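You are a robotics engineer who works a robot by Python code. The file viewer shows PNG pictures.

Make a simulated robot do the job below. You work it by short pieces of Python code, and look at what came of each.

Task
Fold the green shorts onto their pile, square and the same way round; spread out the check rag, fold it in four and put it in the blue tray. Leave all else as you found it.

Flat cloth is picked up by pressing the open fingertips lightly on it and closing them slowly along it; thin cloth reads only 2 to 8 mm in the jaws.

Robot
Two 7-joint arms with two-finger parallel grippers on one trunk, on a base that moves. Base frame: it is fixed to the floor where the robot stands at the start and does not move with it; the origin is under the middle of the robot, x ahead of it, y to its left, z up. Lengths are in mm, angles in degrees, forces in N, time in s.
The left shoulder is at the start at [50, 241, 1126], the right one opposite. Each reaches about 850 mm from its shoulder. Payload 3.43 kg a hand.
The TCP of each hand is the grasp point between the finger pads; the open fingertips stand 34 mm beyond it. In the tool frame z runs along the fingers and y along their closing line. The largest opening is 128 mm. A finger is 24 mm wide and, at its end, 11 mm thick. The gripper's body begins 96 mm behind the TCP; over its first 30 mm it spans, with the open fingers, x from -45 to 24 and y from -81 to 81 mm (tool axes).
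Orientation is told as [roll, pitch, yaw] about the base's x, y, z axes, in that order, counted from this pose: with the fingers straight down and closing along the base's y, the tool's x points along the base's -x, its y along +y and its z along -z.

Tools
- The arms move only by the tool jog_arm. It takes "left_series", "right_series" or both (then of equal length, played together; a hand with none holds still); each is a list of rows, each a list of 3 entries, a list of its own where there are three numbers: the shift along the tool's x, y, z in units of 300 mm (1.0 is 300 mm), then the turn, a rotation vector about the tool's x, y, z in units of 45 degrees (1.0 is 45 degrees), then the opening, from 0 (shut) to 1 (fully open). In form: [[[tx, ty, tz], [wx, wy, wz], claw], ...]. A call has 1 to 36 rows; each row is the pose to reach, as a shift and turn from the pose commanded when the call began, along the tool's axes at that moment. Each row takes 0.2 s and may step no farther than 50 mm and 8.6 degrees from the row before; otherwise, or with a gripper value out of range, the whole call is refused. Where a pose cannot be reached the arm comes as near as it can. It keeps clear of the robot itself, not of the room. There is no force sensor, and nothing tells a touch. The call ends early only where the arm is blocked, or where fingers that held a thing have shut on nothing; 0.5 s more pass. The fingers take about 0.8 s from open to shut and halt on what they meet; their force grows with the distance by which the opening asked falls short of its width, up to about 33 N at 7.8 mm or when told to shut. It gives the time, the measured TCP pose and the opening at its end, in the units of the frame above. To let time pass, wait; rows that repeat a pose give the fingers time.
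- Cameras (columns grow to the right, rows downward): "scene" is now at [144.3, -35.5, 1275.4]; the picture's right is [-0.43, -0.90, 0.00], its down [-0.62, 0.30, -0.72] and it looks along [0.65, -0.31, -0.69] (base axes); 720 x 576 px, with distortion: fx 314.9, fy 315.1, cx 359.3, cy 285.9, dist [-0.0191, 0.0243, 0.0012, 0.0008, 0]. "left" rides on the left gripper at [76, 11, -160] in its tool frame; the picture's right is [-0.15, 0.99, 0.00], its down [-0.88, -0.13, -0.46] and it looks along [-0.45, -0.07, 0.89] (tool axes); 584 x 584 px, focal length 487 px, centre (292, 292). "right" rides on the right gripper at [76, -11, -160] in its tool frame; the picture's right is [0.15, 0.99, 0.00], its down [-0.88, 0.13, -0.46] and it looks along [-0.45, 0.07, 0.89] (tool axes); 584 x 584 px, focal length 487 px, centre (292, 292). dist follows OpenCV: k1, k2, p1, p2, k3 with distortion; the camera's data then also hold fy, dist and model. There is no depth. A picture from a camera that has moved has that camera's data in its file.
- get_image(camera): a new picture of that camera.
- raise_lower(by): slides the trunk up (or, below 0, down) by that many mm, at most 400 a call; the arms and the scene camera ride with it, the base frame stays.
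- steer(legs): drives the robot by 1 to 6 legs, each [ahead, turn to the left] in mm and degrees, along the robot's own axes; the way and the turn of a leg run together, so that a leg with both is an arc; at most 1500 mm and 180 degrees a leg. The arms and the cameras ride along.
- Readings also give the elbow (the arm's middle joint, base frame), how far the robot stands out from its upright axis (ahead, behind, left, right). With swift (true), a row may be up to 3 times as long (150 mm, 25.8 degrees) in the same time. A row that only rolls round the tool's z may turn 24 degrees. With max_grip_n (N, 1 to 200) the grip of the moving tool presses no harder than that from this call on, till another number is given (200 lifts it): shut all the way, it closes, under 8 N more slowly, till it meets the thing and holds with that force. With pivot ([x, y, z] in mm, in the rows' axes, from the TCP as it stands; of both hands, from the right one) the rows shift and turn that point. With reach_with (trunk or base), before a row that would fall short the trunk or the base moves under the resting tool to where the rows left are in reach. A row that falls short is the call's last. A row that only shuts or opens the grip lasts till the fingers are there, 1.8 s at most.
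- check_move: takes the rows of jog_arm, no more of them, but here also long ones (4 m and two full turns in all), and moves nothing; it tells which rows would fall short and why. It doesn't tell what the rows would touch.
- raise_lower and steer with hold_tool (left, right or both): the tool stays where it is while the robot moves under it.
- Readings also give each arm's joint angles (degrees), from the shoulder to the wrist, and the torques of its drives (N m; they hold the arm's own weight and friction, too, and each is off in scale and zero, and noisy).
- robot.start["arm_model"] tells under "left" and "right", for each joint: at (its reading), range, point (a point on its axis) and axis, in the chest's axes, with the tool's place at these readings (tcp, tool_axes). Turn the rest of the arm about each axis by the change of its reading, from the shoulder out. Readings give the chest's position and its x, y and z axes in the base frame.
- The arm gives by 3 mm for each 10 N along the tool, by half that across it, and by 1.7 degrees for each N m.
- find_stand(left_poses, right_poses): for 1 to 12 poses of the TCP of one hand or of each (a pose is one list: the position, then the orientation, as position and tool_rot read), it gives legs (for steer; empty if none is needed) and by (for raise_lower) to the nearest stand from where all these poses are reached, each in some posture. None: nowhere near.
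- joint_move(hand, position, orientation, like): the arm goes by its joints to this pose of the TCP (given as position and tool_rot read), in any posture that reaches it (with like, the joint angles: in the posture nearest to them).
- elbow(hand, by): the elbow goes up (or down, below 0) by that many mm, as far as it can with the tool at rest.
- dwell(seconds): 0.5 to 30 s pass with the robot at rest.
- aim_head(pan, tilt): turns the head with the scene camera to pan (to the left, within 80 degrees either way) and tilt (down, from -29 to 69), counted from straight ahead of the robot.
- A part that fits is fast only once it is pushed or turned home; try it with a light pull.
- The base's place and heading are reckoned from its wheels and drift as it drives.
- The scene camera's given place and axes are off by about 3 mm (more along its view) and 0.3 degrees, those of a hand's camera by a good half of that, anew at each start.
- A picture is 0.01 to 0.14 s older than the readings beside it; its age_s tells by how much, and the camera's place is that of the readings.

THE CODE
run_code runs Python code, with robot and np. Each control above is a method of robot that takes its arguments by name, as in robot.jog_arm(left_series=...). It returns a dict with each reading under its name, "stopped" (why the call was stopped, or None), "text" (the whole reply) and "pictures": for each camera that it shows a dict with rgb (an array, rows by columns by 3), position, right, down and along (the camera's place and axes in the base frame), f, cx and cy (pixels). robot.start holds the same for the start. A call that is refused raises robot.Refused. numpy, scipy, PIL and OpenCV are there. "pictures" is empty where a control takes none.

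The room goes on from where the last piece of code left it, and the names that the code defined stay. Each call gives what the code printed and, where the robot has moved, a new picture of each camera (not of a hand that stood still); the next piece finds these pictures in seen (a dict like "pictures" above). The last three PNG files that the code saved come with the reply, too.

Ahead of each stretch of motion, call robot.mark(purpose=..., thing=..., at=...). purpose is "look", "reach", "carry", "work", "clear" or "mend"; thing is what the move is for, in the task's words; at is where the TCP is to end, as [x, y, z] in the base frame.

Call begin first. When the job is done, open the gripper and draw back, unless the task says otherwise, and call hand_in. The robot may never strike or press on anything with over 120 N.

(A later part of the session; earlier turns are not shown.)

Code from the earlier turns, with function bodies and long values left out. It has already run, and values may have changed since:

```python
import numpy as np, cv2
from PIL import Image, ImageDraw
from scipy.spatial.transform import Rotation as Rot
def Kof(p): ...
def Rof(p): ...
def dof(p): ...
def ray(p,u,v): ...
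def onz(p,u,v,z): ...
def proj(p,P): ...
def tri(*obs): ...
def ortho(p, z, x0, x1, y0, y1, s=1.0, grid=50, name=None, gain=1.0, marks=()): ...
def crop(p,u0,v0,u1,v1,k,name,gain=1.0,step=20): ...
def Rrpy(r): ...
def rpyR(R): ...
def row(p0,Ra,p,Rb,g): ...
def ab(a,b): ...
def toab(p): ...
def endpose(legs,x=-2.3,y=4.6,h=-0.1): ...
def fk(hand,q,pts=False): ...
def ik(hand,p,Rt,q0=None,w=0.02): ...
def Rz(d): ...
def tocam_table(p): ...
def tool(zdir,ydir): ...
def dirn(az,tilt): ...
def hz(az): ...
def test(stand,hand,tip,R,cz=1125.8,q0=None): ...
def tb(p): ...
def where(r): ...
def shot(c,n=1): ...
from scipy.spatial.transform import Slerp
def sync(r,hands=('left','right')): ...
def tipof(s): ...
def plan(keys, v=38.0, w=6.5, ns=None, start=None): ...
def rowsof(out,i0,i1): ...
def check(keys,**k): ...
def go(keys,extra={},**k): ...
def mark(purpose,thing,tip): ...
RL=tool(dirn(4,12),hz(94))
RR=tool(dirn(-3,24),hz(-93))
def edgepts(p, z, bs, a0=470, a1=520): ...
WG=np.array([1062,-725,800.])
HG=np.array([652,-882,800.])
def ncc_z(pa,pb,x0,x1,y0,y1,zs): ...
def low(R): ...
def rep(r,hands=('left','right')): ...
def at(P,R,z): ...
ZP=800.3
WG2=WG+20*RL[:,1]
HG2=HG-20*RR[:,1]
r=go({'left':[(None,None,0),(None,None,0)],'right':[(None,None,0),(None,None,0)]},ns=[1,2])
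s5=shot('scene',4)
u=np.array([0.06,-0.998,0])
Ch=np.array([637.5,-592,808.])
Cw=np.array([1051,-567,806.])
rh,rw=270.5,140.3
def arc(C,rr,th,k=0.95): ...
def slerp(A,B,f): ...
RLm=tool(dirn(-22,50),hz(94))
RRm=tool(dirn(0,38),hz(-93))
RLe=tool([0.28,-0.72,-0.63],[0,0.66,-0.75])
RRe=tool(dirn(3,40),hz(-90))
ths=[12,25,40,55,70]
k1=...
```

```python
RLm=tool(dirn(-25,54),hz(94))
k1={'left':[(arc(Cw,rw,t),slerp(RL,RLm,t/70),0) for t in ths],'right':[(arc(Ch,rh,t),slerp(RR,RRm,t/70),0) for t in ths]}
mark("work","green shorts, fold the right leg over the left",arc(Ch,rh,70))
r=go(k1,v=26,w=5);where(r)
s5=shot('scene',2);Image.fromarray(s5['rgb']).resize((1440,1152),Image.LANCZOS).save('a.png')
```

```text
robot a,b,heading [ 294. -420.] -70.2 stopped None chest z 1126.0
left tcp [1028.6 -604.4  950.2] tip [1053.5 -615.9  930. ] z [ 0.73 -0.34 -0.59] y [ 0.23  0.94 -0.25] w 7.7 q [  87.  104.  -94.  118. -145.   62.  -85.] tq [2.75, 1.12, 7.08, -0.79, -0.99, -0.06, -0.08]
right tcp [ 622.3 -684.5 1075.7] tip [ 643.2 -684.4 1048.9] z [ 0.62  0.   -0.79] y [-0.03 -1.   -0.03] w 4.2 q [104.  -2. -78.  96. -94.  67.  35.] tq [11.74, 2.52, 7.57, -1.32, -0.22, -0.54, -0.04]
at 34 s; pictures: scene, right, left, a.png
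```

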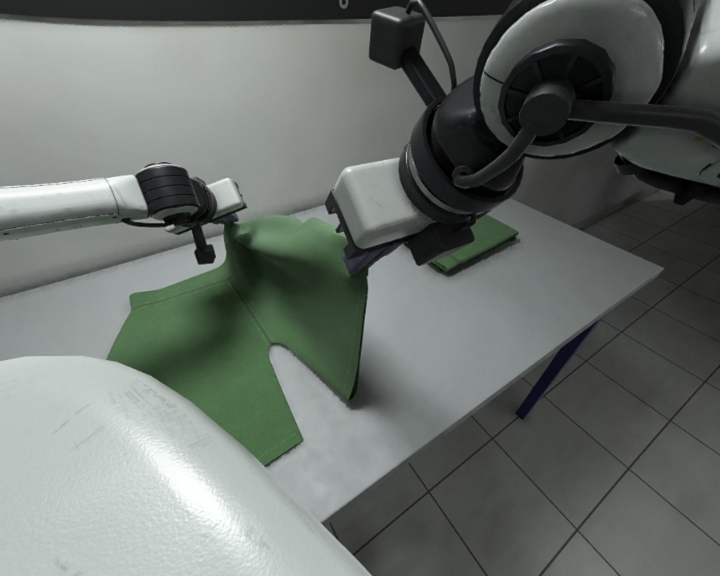

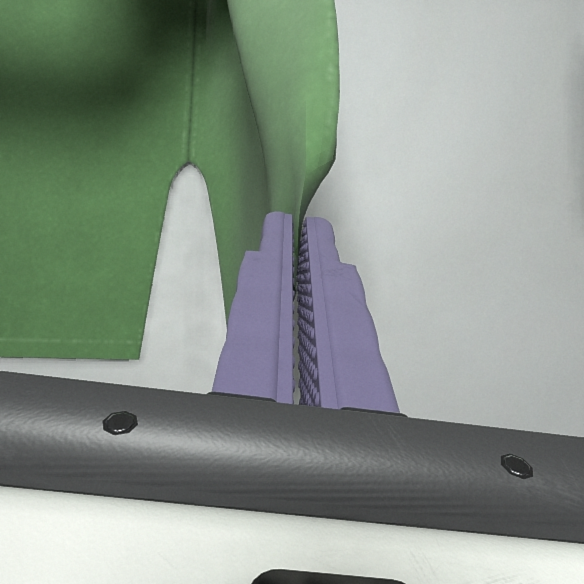

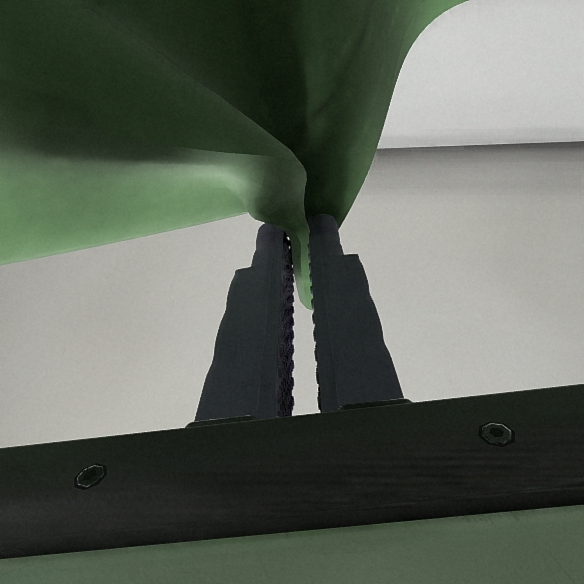

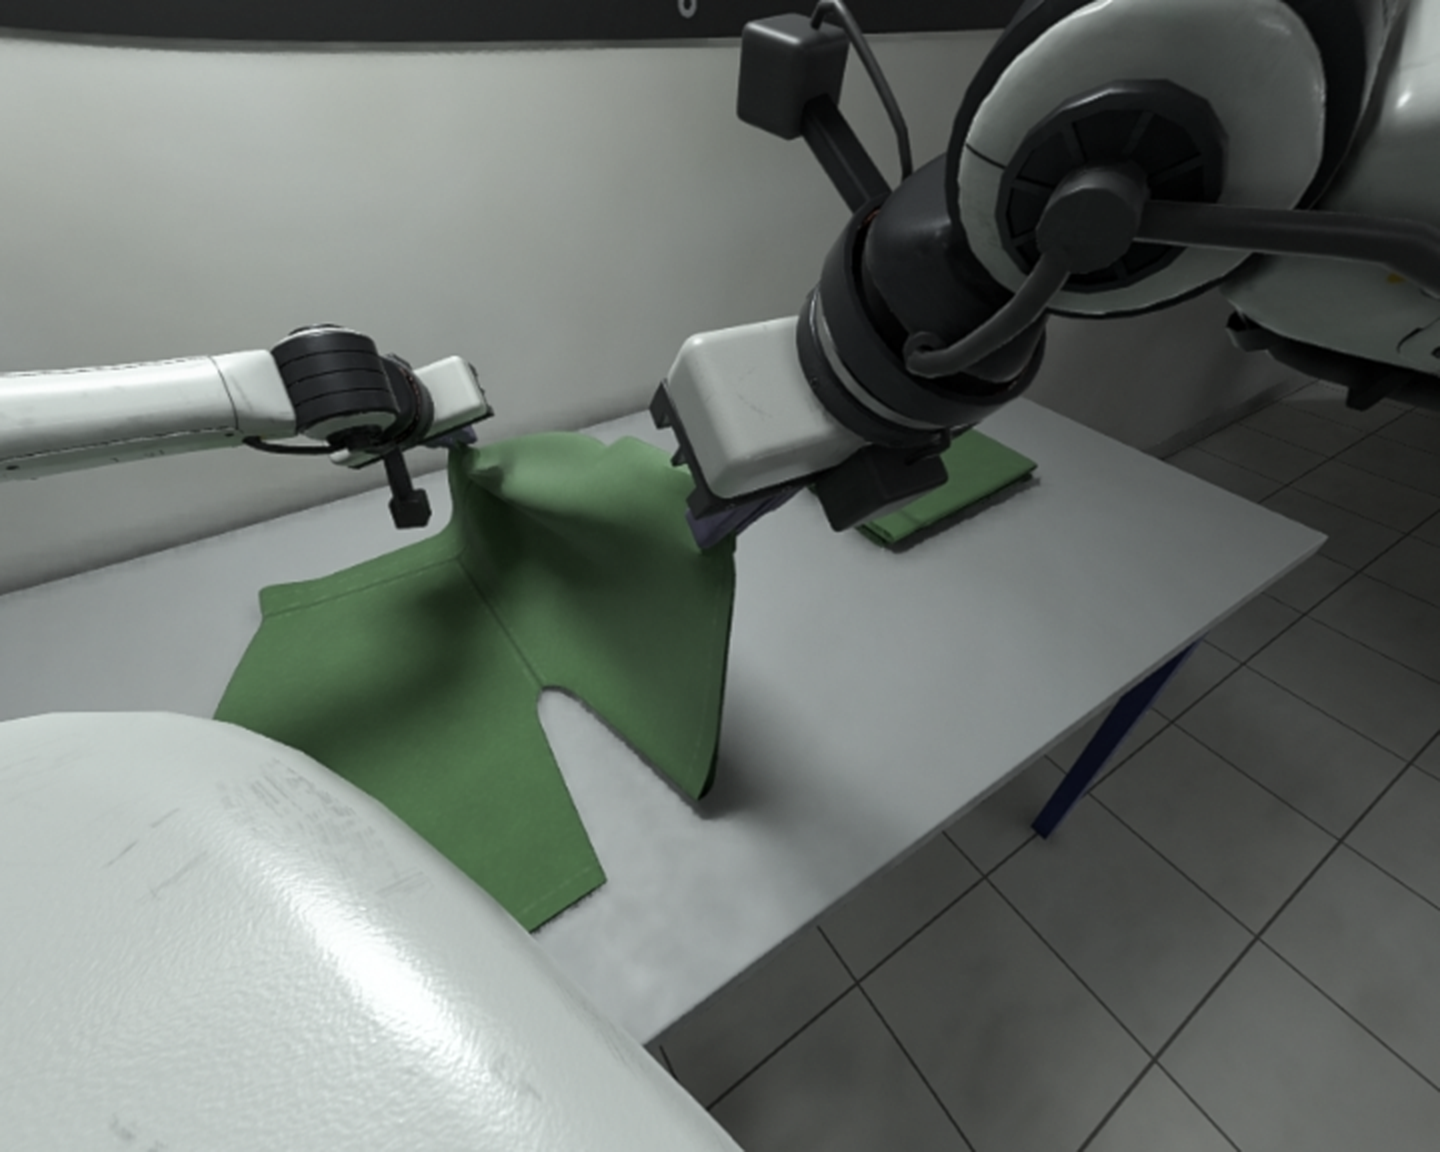

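```python
mark("work","green shorts, fold the right leg over the left",arc(Ch,rh,70))
r=robot.steer(legs=[[-225,16]],hold_tool='both');where(r);sync(r)
s5=shot('scene',2);Image.fromarray(s5['rgb']).resize((1440,1152),Image.LANCZOS).save('a.png')
ortho(s5,805,480,1150,-1000,-200,1.5,50,'c.png',1.3);
```

```text
robot a,b,heading [ 189. -222.] -54.8 stopped None chest z 1126.1
left tcp [1027.6 -610.5  949.8] tip [1052.3 -622.3  929.7] z [ 0.73 -0.35 -0.59] y [ 0.24  0.94 -0.25] w 7.7 q [  87.   27.  -91.   30. -128.   44. -111.] tq [16.33, 1.62, 2.91, -0.99, -0.67, -0.6, -0.07]
right tcp [ 620.4 -689.1 1076.1] tip [ 641.2 -689.  1049.3] z [ 0.61  0.   -0.79] y [-0.03 -1.   -0.03] w 4.2 q [ 99.   6. -77.  57. -88.  69.  -0.] tq [16.35, 0.63, 5.96, -0.27, 0.01, -0.75, -0.02]
at 39 s; pictures: scene, right, left, a.png, c.png
```

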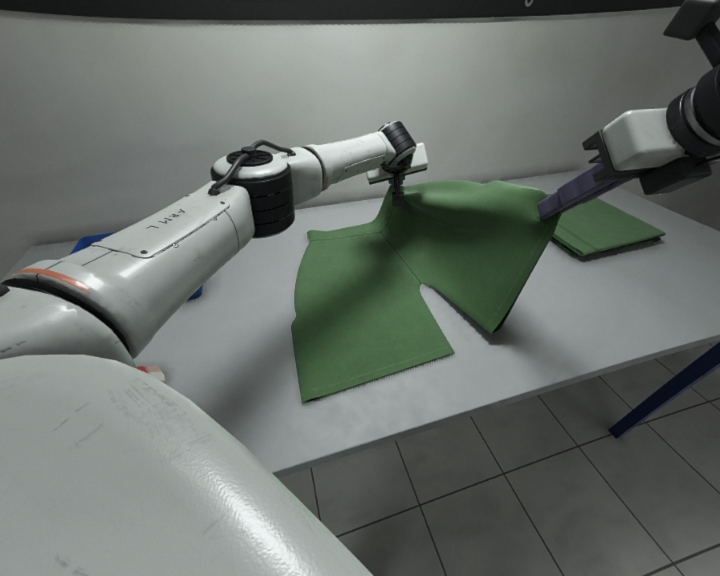

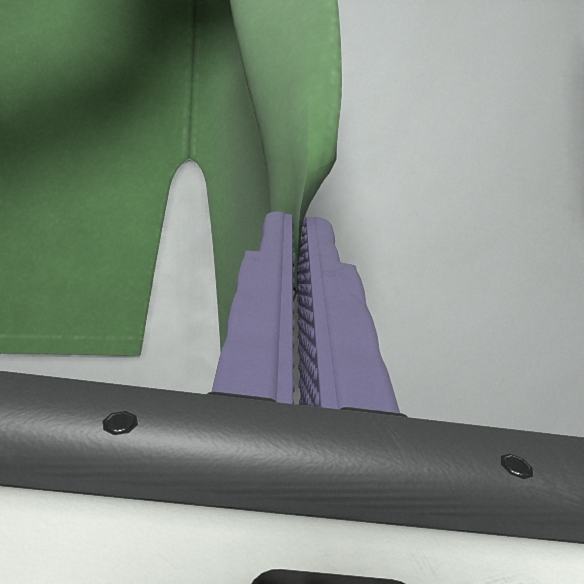

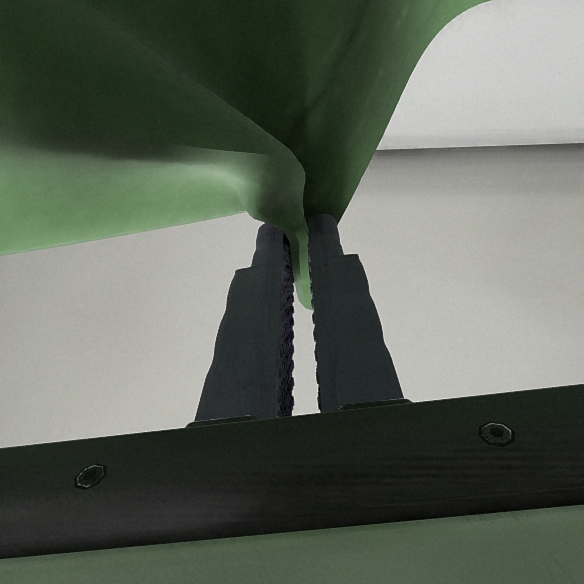

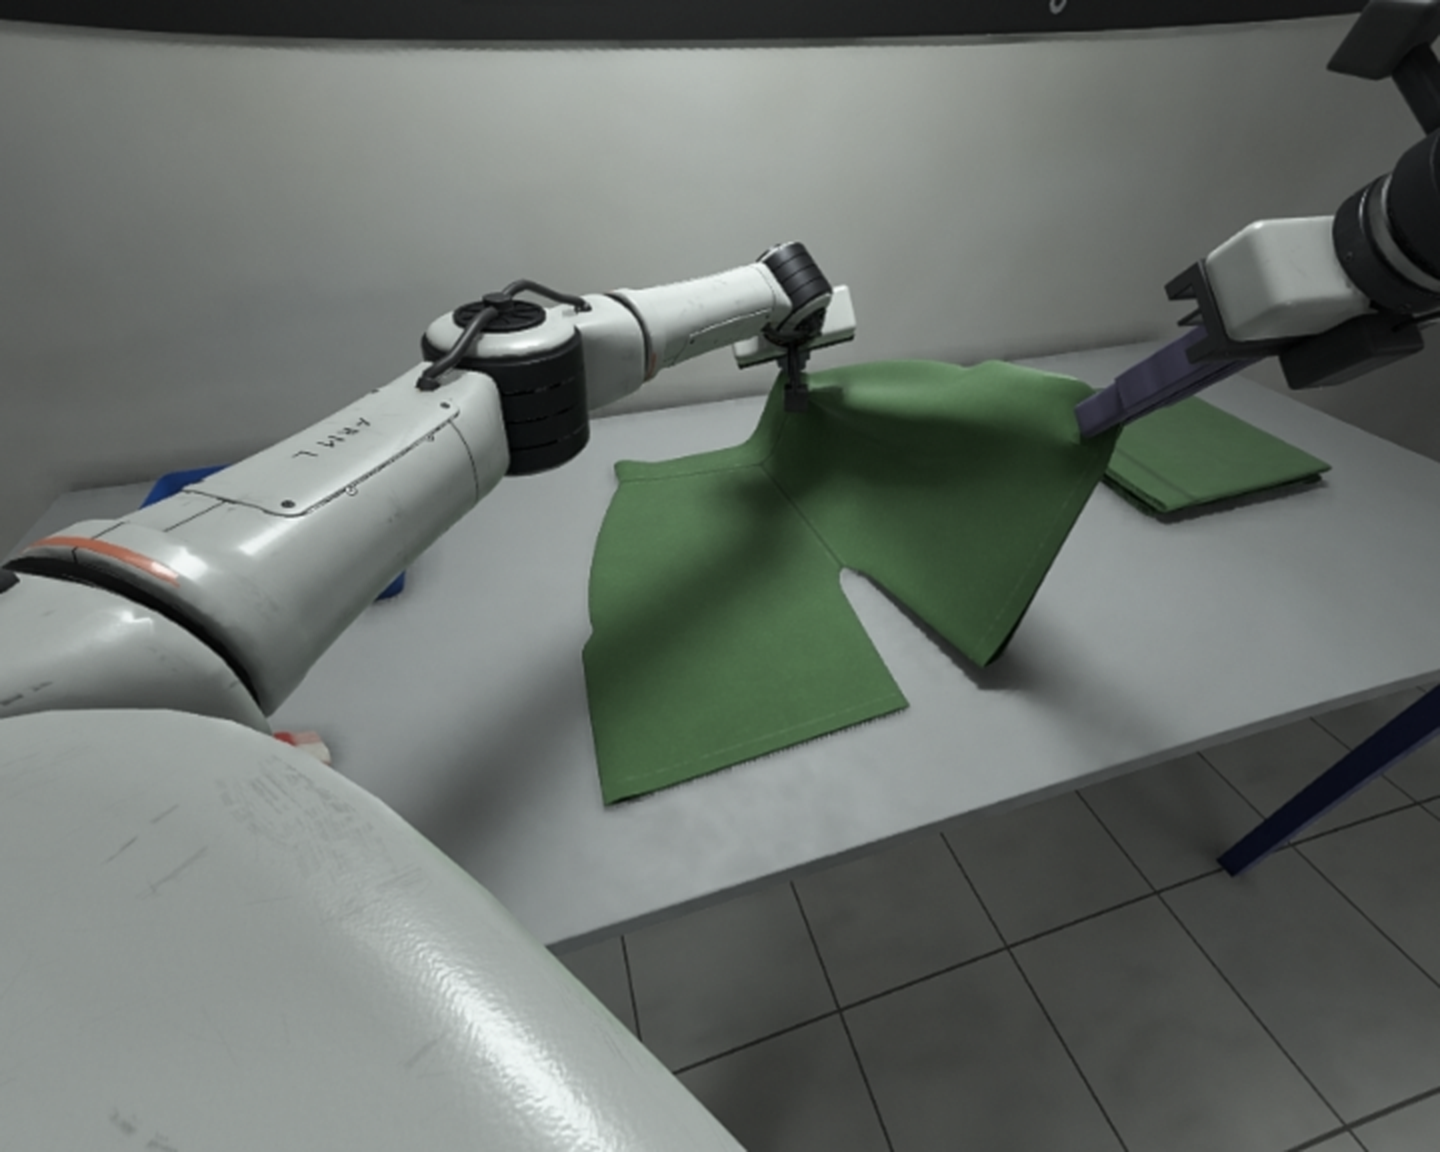

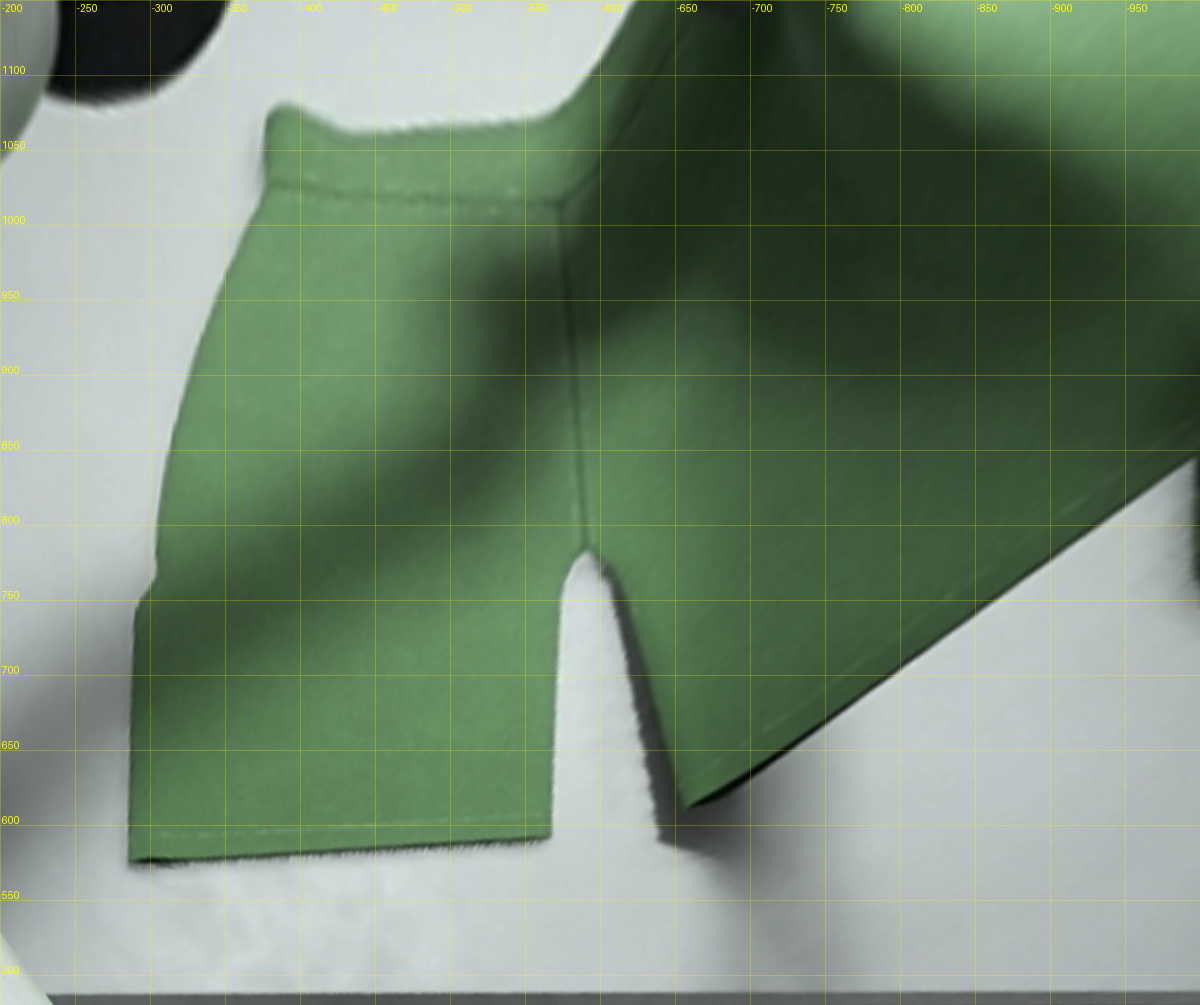

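```python
EH=np.array([612,-336,815.]);EW=np.array([1040,-428,818.])
Ch=np.array([630,-598,808.]);Cw=np.array([1048,-570,808.]);rh,rw=266,142
def path2(t):
    f=(t-70)/110
    return (arc(Cw,rw,t,0.92),slerp(RLm,RLe,min(1,f*1.2)),0),(arc(Ch,rh,t,0.97),slerp(RRm,RRe,f),0)
T2=[88,105,122,140,158]
k2={'left':[path2(t)[0] for t in T2],'right':[path2(t)[1] for t in T2]}
kk={'left':k2['left']+[(EW,RLe,0)],'right':k2['right']+[(EH,RRe,0)]}
t=check(kk,v=28)
if 'every row' in t:
    mark("work","green shorts, fold the right leg over the left",EH+[0,0,26])
    r=go(k2,v=28,w=5);where(r)
    s5=shot('scene',2);Image.fromarray(s5['rgb']).resize((1440,1152),Image.LANCZOS).save('a.png')
```

```text
18 rows: every row is in reach
robot a,b,heading [ 189. -222.] -54.8 stopped None chest z 1126.1
left tcp [1029.8 -414.3  878.8] tip [1039.9 -438.4  857. ] z [ 0.3  -0.71 -0.64] y [ 0.02  0.67 -0.74] w 7.7 q [  65.   66.  -69.   52.  -64.   41. -151.] tq [11.06, 5.52, 5.92, 0.0, 0.5, -0.83, -0.01]
right tcp [ 593.4 -352.3  930.8] tip [ 615.2 -351.3  904.7] z [ 0.64  0.03 -0.77] y [ 0.01 -1.   -0.03] w 4.2 q [  94.  -12.  -95.  100. -123.   63.   67.] tq [10.28, 0.77, 7.08, -0.21, -0.31, -0.5, -0.05]
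at 44 s; pictures: scene, right, left, a.png
```

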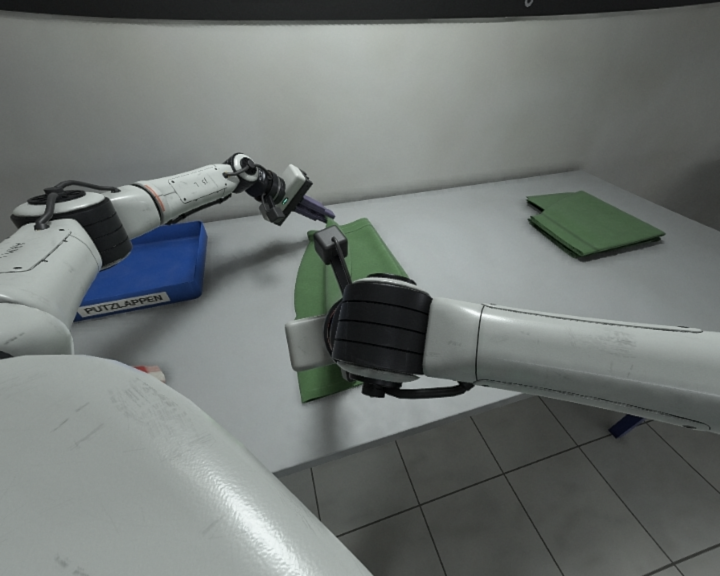

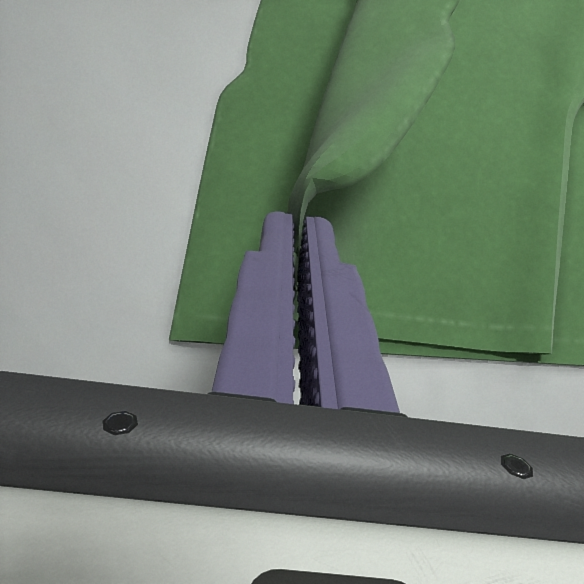

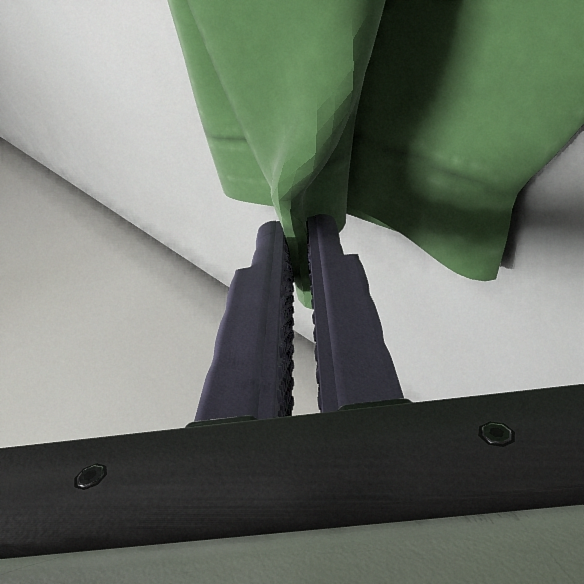

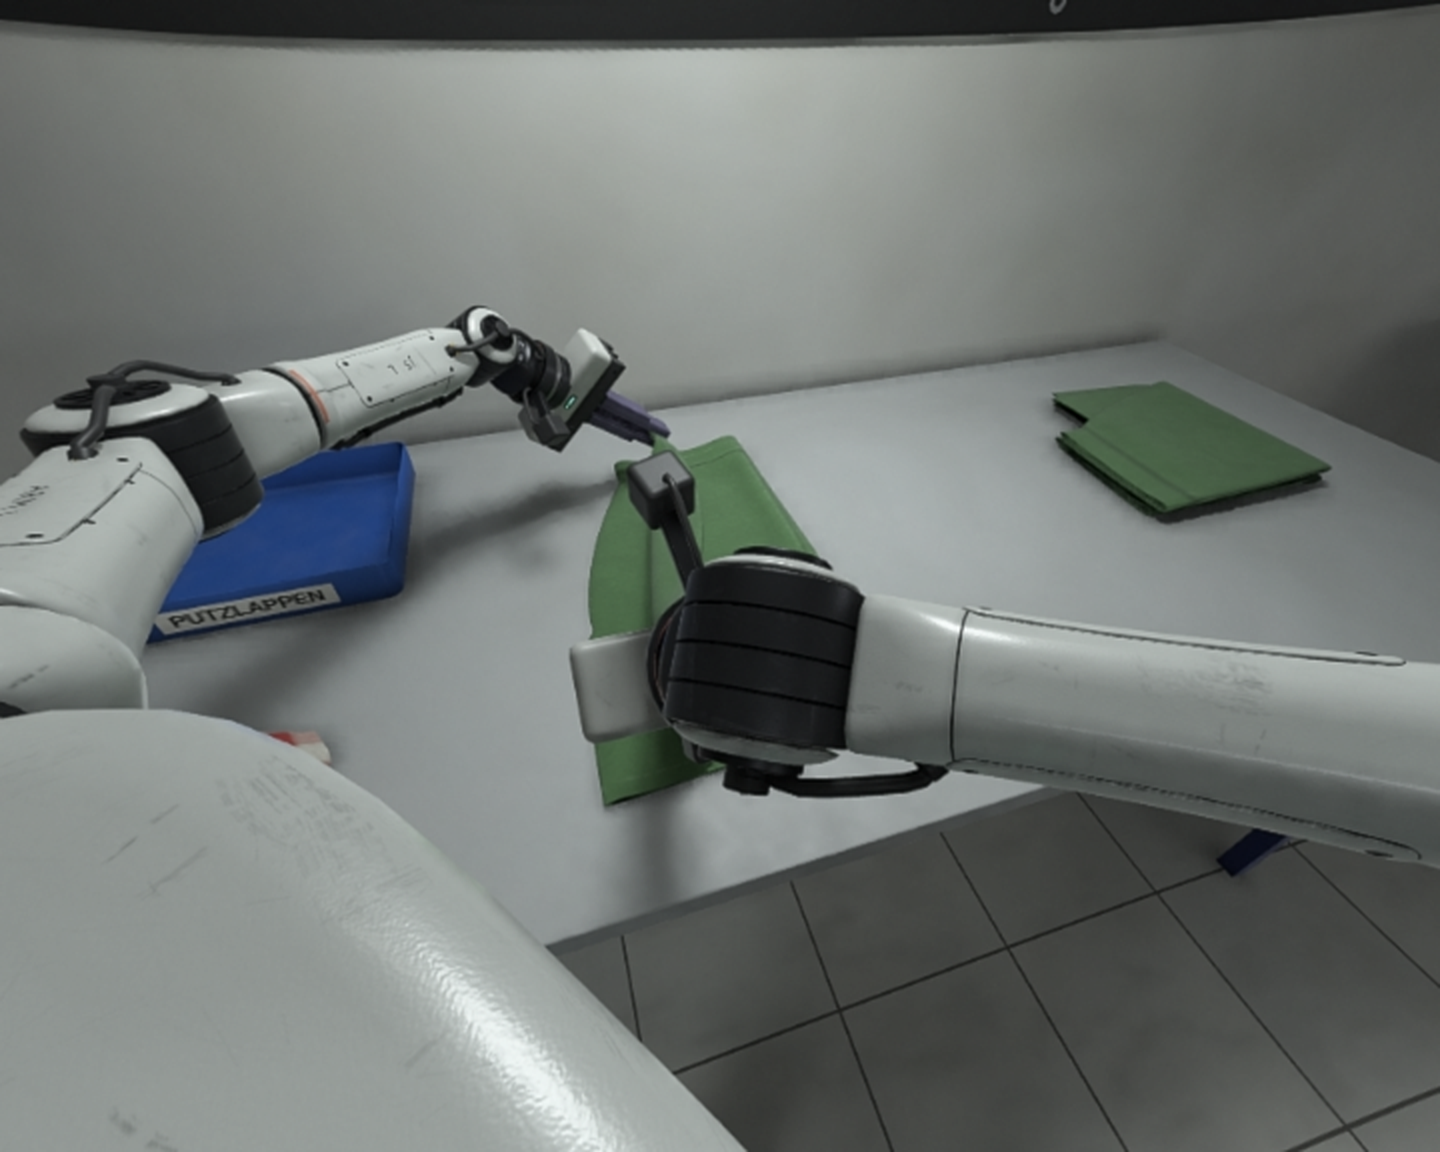

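```python
r6=shot('right',4);l6=shot('left',4)
ortho(r6,807,520,900,-650,-220,2.4,50,'a.png',1.3)
ortho(l6,812,880,1150,-650,-300,2.4,50,'b.png',1.3)
ortho(s5,810,480,1150,-750,-200,1.5,50,'c.png',1.3);
```

```text
at 44 s; pictures: a.png, b.png, c.png
```

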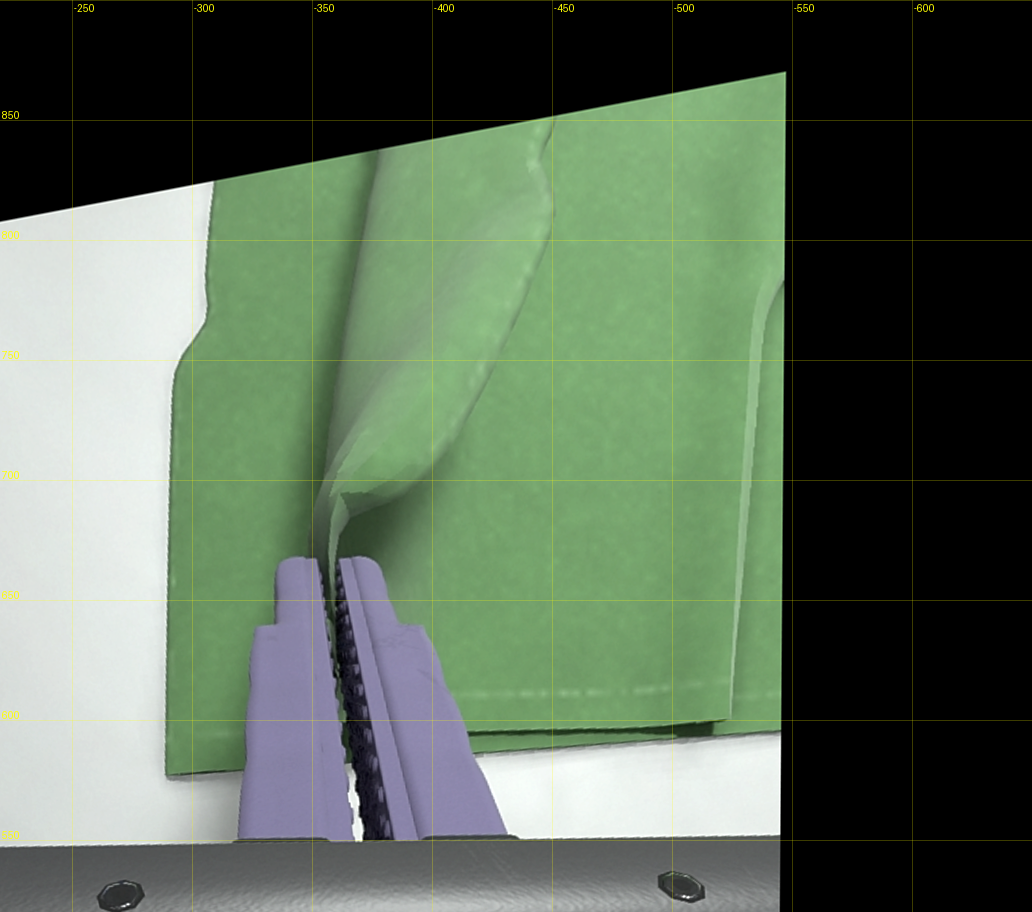

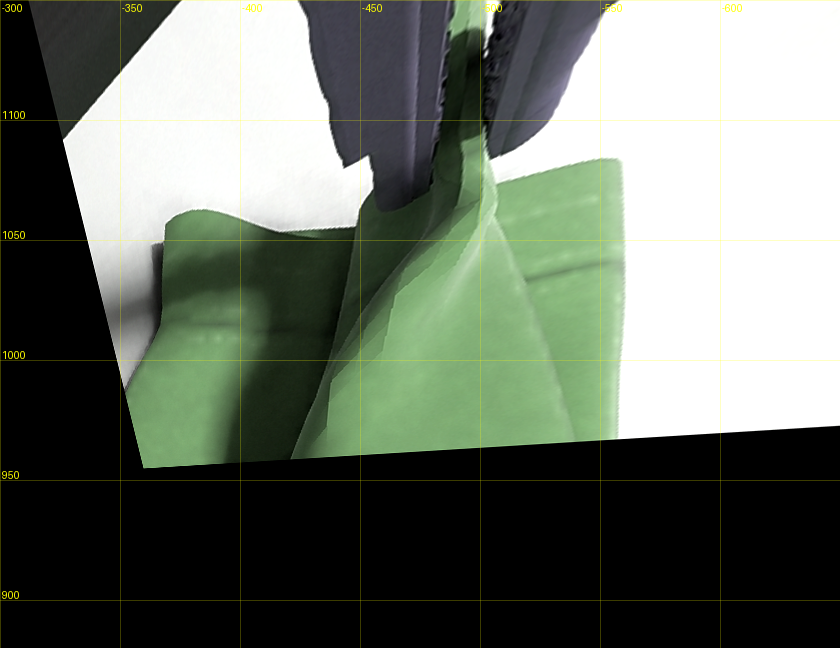

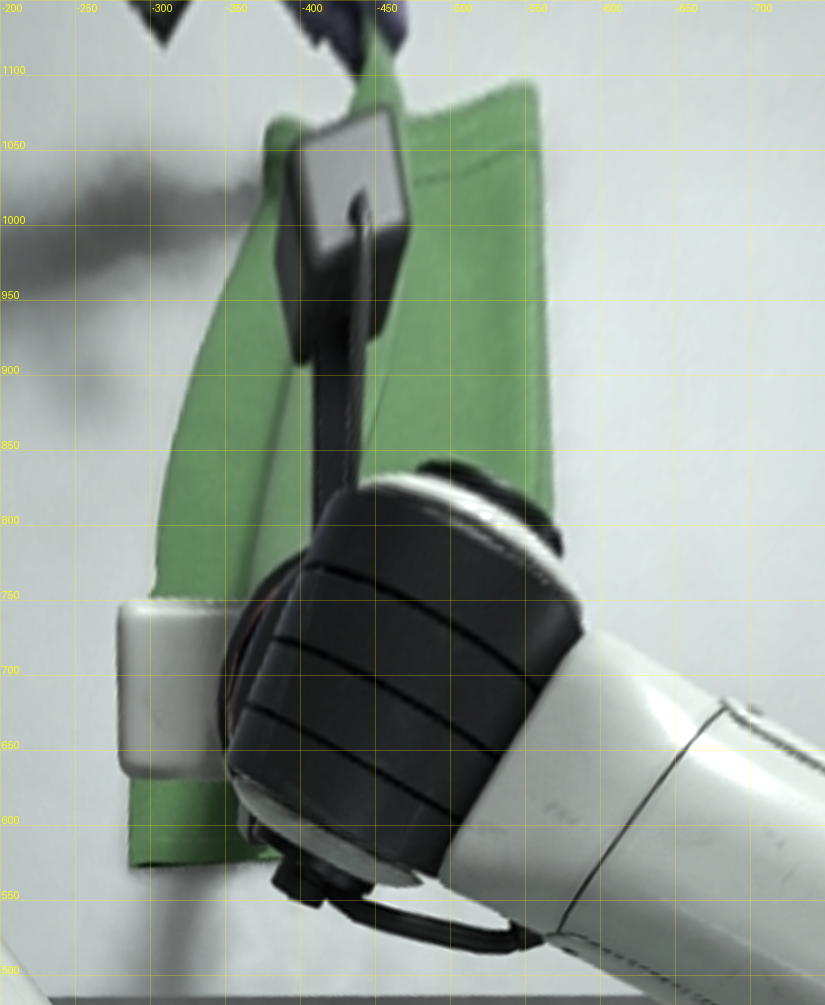

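```python
RLu=tool([0.55,-0.58,-0.6],[0.1,0.8,-0.55])
k3={'left':[([1044,-480,895],slerp(RLe,RLu,.5),0),([1047,-530,922],RLu,0)],
    'right':[([619,-460,990],RRe,0),([624,-578,1050],RRm,0)]}
t=check(k3,v=30)
if 'every row' in t:
    mark("mend","green shorts, line up the legs",[603,-578,1076])
    r=go(k3,v=30,w=5);where(r)
    s5=shot('scene',2);r6=shot('right',3)
    ortho(s5,807,480,1150,-750,-200,1.5,50,'c.png',1.3);ortho(r6,807,520,900,-750,-320,2.4,50,'a.png',1.3);
```

```text
9 rows: every row is in reach
robot a,b,heading [ 189. -222.] -54.8 stopped None chest z 1126.5
left tcp [1027.8 -510.6  942.7] tip [1046.6 -530.4  922.4] z [ 0.55 -0.58 -0.6 ] y [ 0.15  0.77 -0.62] w 7.7 q [  81.   57.  -82.   62. -111.   36. -108.] tq [12.61, 3.85, 6.01, -0.4, -0.61, -0.93, -0.02]
right tcp [ 603.8 -578.  1076.7] tip [ 624.7 -578.1 1049.9] z [ 0.62 -0.   -0.79] y [-0.03 -1.   -0.03] w 4.2 q [102.   8. -81.  81. -93.  66.  24.] tq [15.19, 1.11, 6.92, -0.58, -0.25, -0.52, 0.05]
at 46 s; pictures: scene, right, left, c.png, a.png
```

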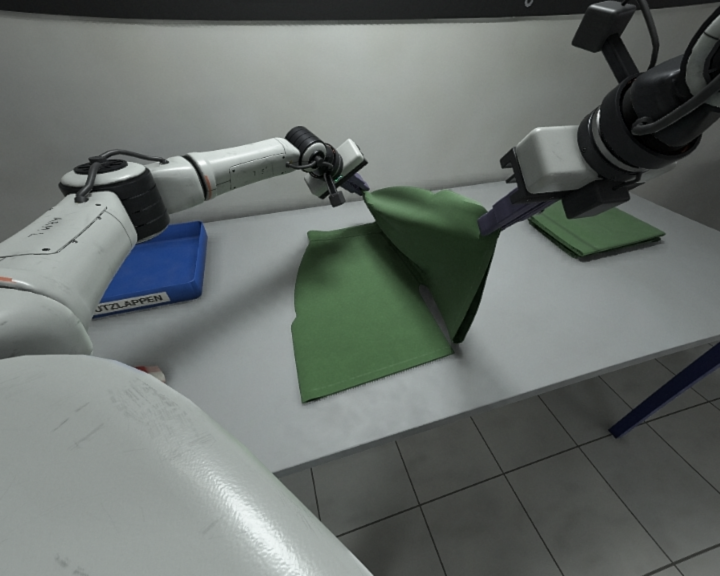

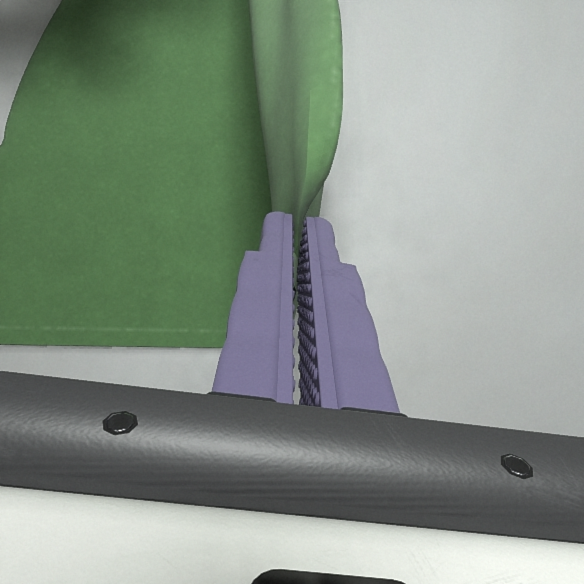

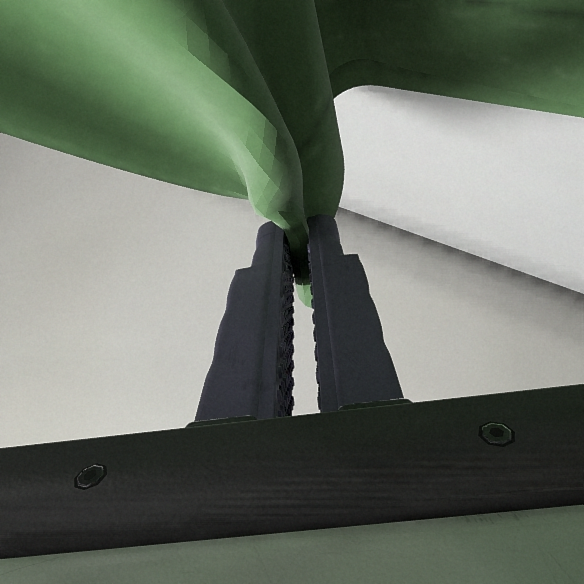

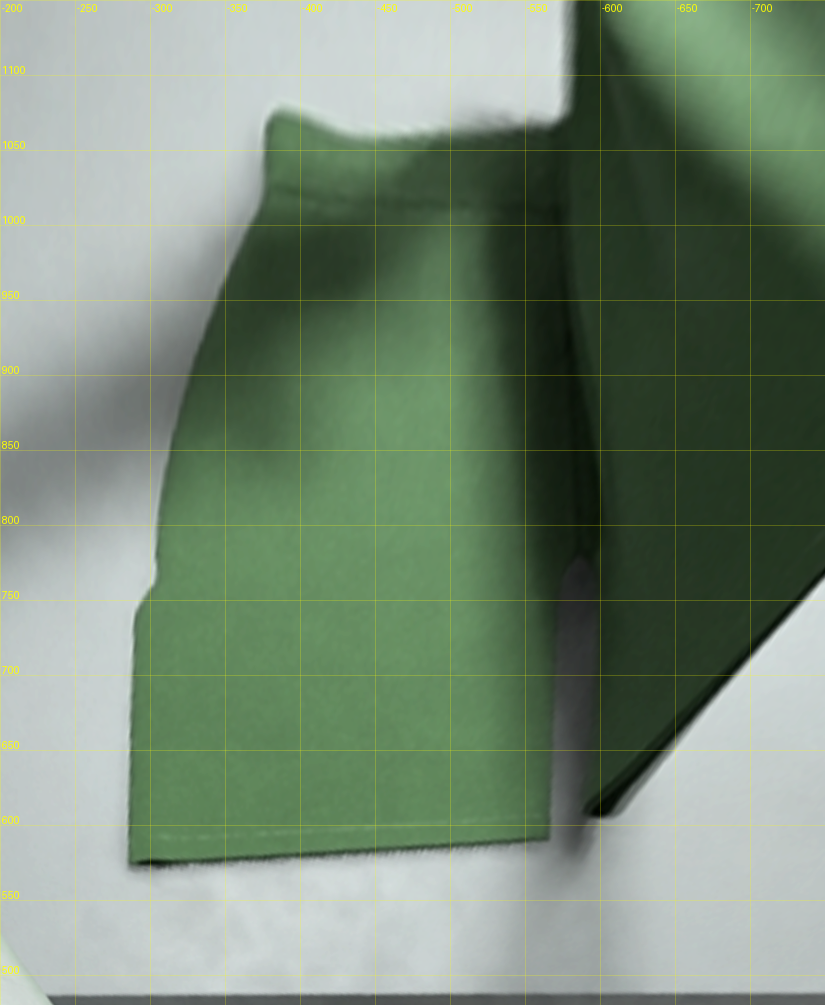

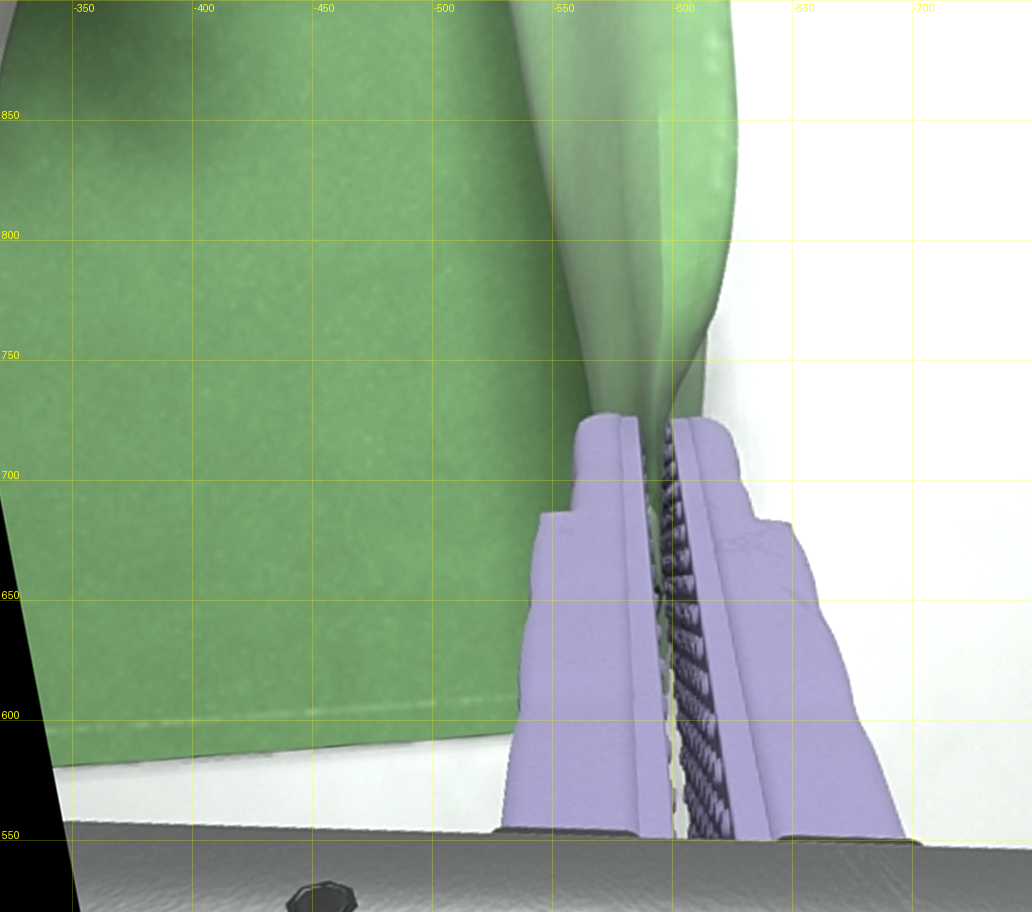

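```python
k4={'left':[([1046,-520,915],RLu,0),([1044,-495,888],slerp(RLu,RLe,.4),0),([1042,-470,862],slerp(RLu,RLe,.8),0),([1040,-447,838],RLe,0),([1039,-431,820],RLe,0)],
    'right':[([621,-548,1030],RRm,0),([618,-492,973],RRe,0),([615,-432,912],RRe,0),([612,-378,857],RRe,0),([610,-343,819],RRe,0)]}
t=check(k4,v=28)
if 'every row' in t:
    mark("work","green shorts, fold the right leg over the left",[588,-344,845])
    r=go(k4,v=26,w=5);where(r)
    s5=shot('scene',2);r6=shot('right',3)
    ortho(s5,810,480,1150,-750,-200,1.5,50,'c.png',1.3);ortho(r6,808,520,900,-650,-220,2.4,50,'a.png',1.3);
```

```text
12 rows: every row is in reach
robot a,b,heading [ 189. -222.] -54.8 stopped None chest z 1126.5
left tcp [1028.6 -406.4  842.2] tip [1038.2 -430.9  820.7] z [ 0.28 -0.72 -0.63] y [ 0.01  0.66 -0.75] w 7.7 q [  58.   64.  -64.   48.  -58.   40. -158.] tq [10.88, 7.43, 5.33, 0.09, 0.42, -0.71, 0.0]
right tcp [ 588.1 -344.7  846.4] tip [ 610.1 -343.6  820.4] z [ 0.65  0.03 -0.76] y [ 0.02 -1.   -0.03] w 4.2 q [  83.  -13. -103.   99. -137.   60.   71.] tq [9.32, -1.8, 5.88, 1.92, 0.35, -0.54, -0.01]
at 52 s; pictures: scene, right, left, c.png, a.png
```

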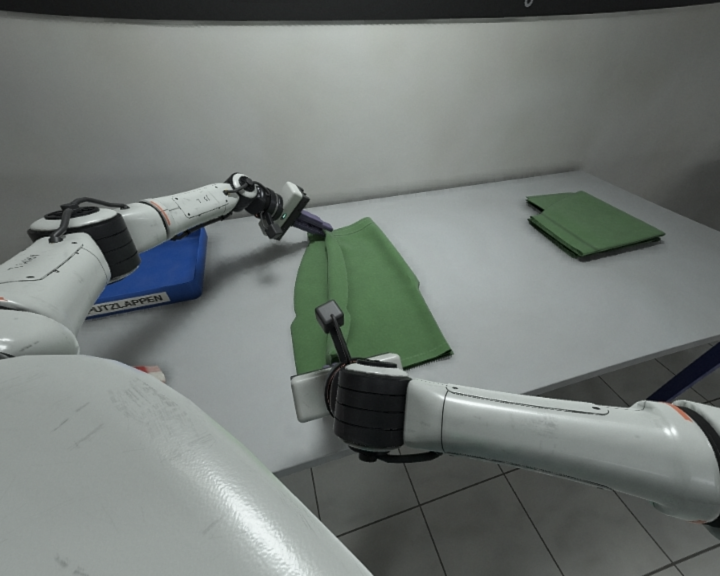

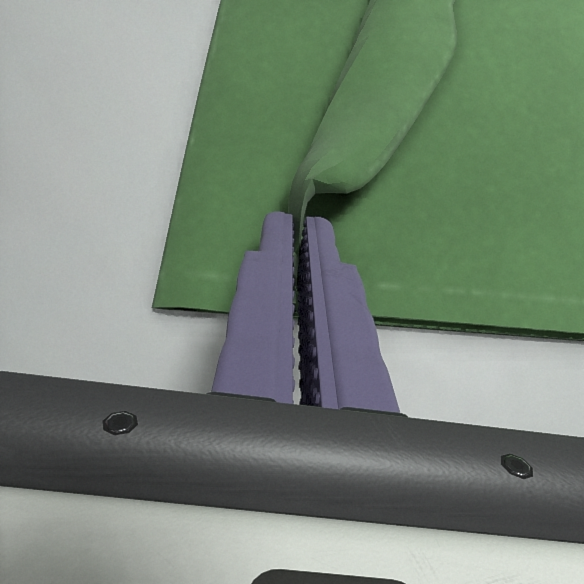

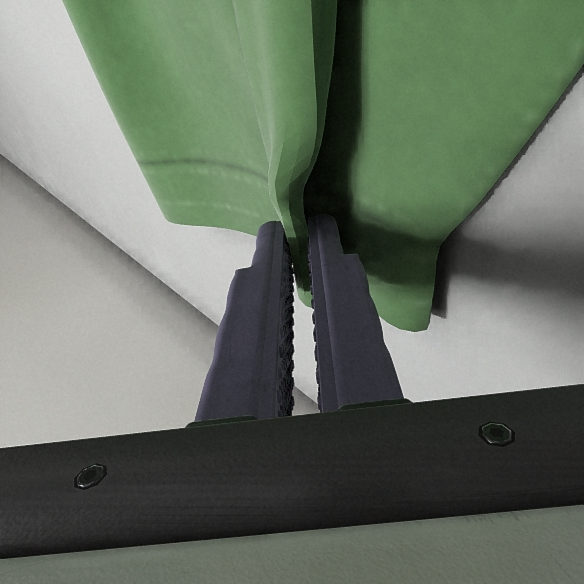

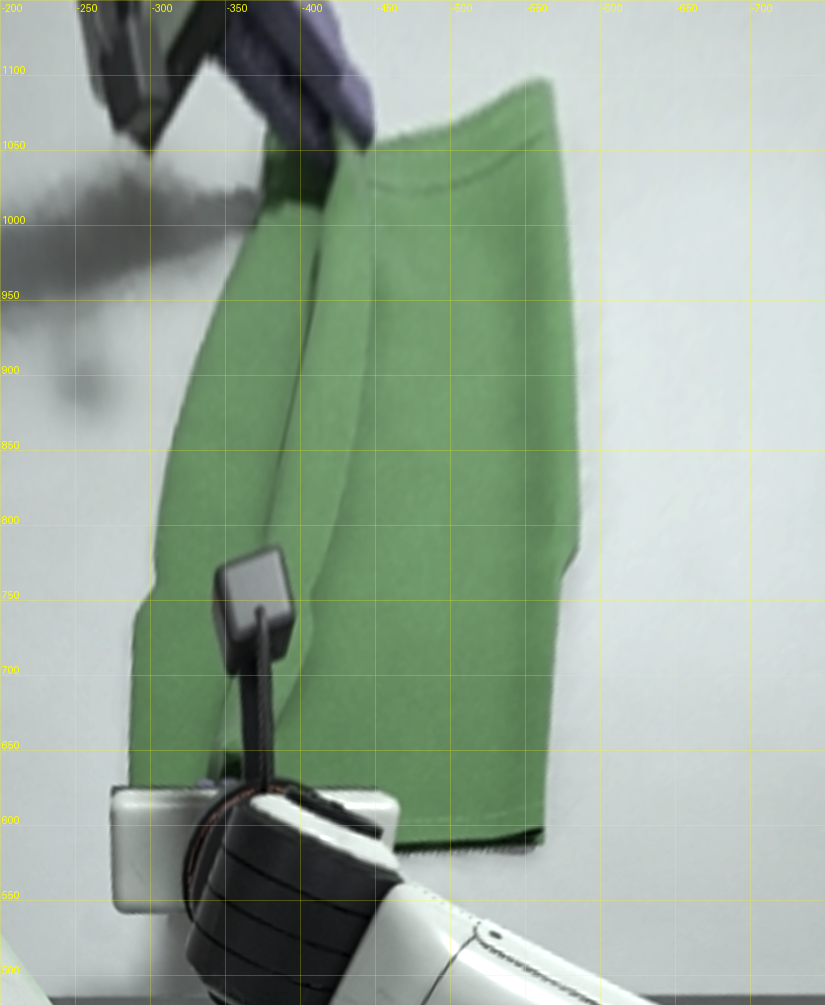

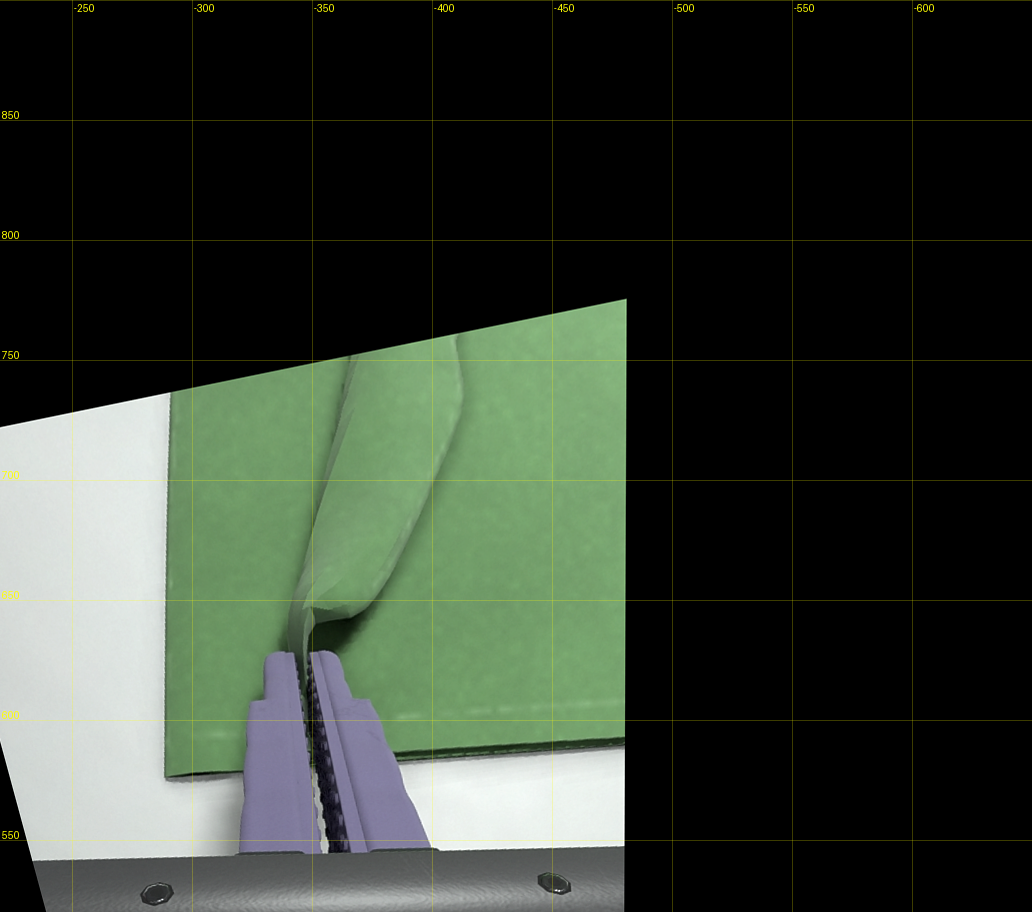

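```python
yl=RLe[:,1]
k5={'left':[(np.array([1039,-431,821])-14*yl,RLe,32),([1036,-400,838],RLe,32),([1030,-365,856],RLe,32),([1020,-345,900],RLe,40)],
    'right':[([610,-326,823],RRe,40),([610,-300,826],RRe,40),([608,-283,836],tool(dirn(12,42),hz(-90)),40),([600,-290,890],tool(dirn(12,42),hz(-90)),50)]}
t=check(k5,ns=[4,2,2,2])
if 'every row' in t:
    mark("clear","green shorts",[578,-295,915])
    r=go(k5,ns=[4,2,2,2]);where(r)
    s5=shot('scene',2);r6=shot('right',3)
    ortho(s5,810,480,1150,-750,-200,1.5,50,'c.png',1.3)
```

```text
10 rows: right hand would fall short: row 6 (row 6: the arm would meet the robot's body; short by 7.0 mm and 0.0 degrees; another posture of the arm reaches the last pose; with reach_with the robot looks for a place from which the rows are in reach)
at 52 s; pictures: scene
```

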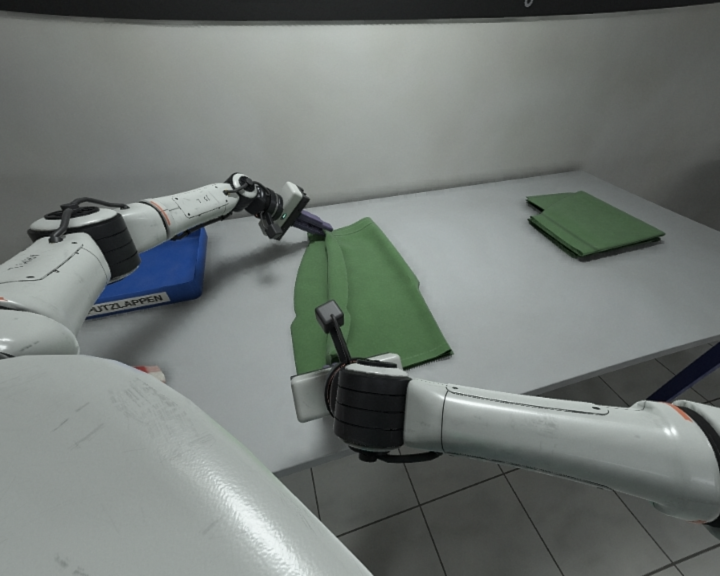

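```python
k5['right']=[([610,-326,823],tool(dirn(6,40),hz(-90)),40),([610,-300,826],tool(dirn(16,41),hz(-90)),40),([608,-283,836],tool(dirn(22,42),hz(-90)),40),([600,-290,890],tool(dirn(22,42),hz(-90)),50)]
t=check(k5,ns=[4,2,2,2])
if 'every row' in t:
    mark("clear","green shorts",[578,-298,915])
    r=go(k5,ns=[4,2,2,2]);where(r)
    s5=shot('scene',2);r6=shot('right',3)
    ortho(s5,810,480,1150,-750,-200,1.5,50,'c.png',1.3)
```

```text
10 rows: every row is in reach
robot a,b,heading [ 189. -222.] -54.8 stopped None chest z 1125.9
left tcp [1010.2 -320.5  921.3] tip [1019.9 -345.   899.8] z [ 0.28 -0.72 -0.63] y [-0.    0.66 -0.75] w 39.7 q [  55.   84.  -61.   67.  -56.   43. -152.] tq [7.14, 7.88, 6.56, -0.16, 0.62, -0.49, -0.09]
right tcp [ 578.6 -298.4  915.9] tip [ 599.7 -289.9  890.6] z [ 0.62  0.25 -0.74] y [ 0.16 -0.97 -0.19] w 50.2 q [  87.  -11.  -94.  102. -123.   55.   63.] tq [9.94, -0.64, 7.04, 0.48, -0.51, -0.63, -0.01]
at 54 s; pictures: scene, right, left, c.png
```

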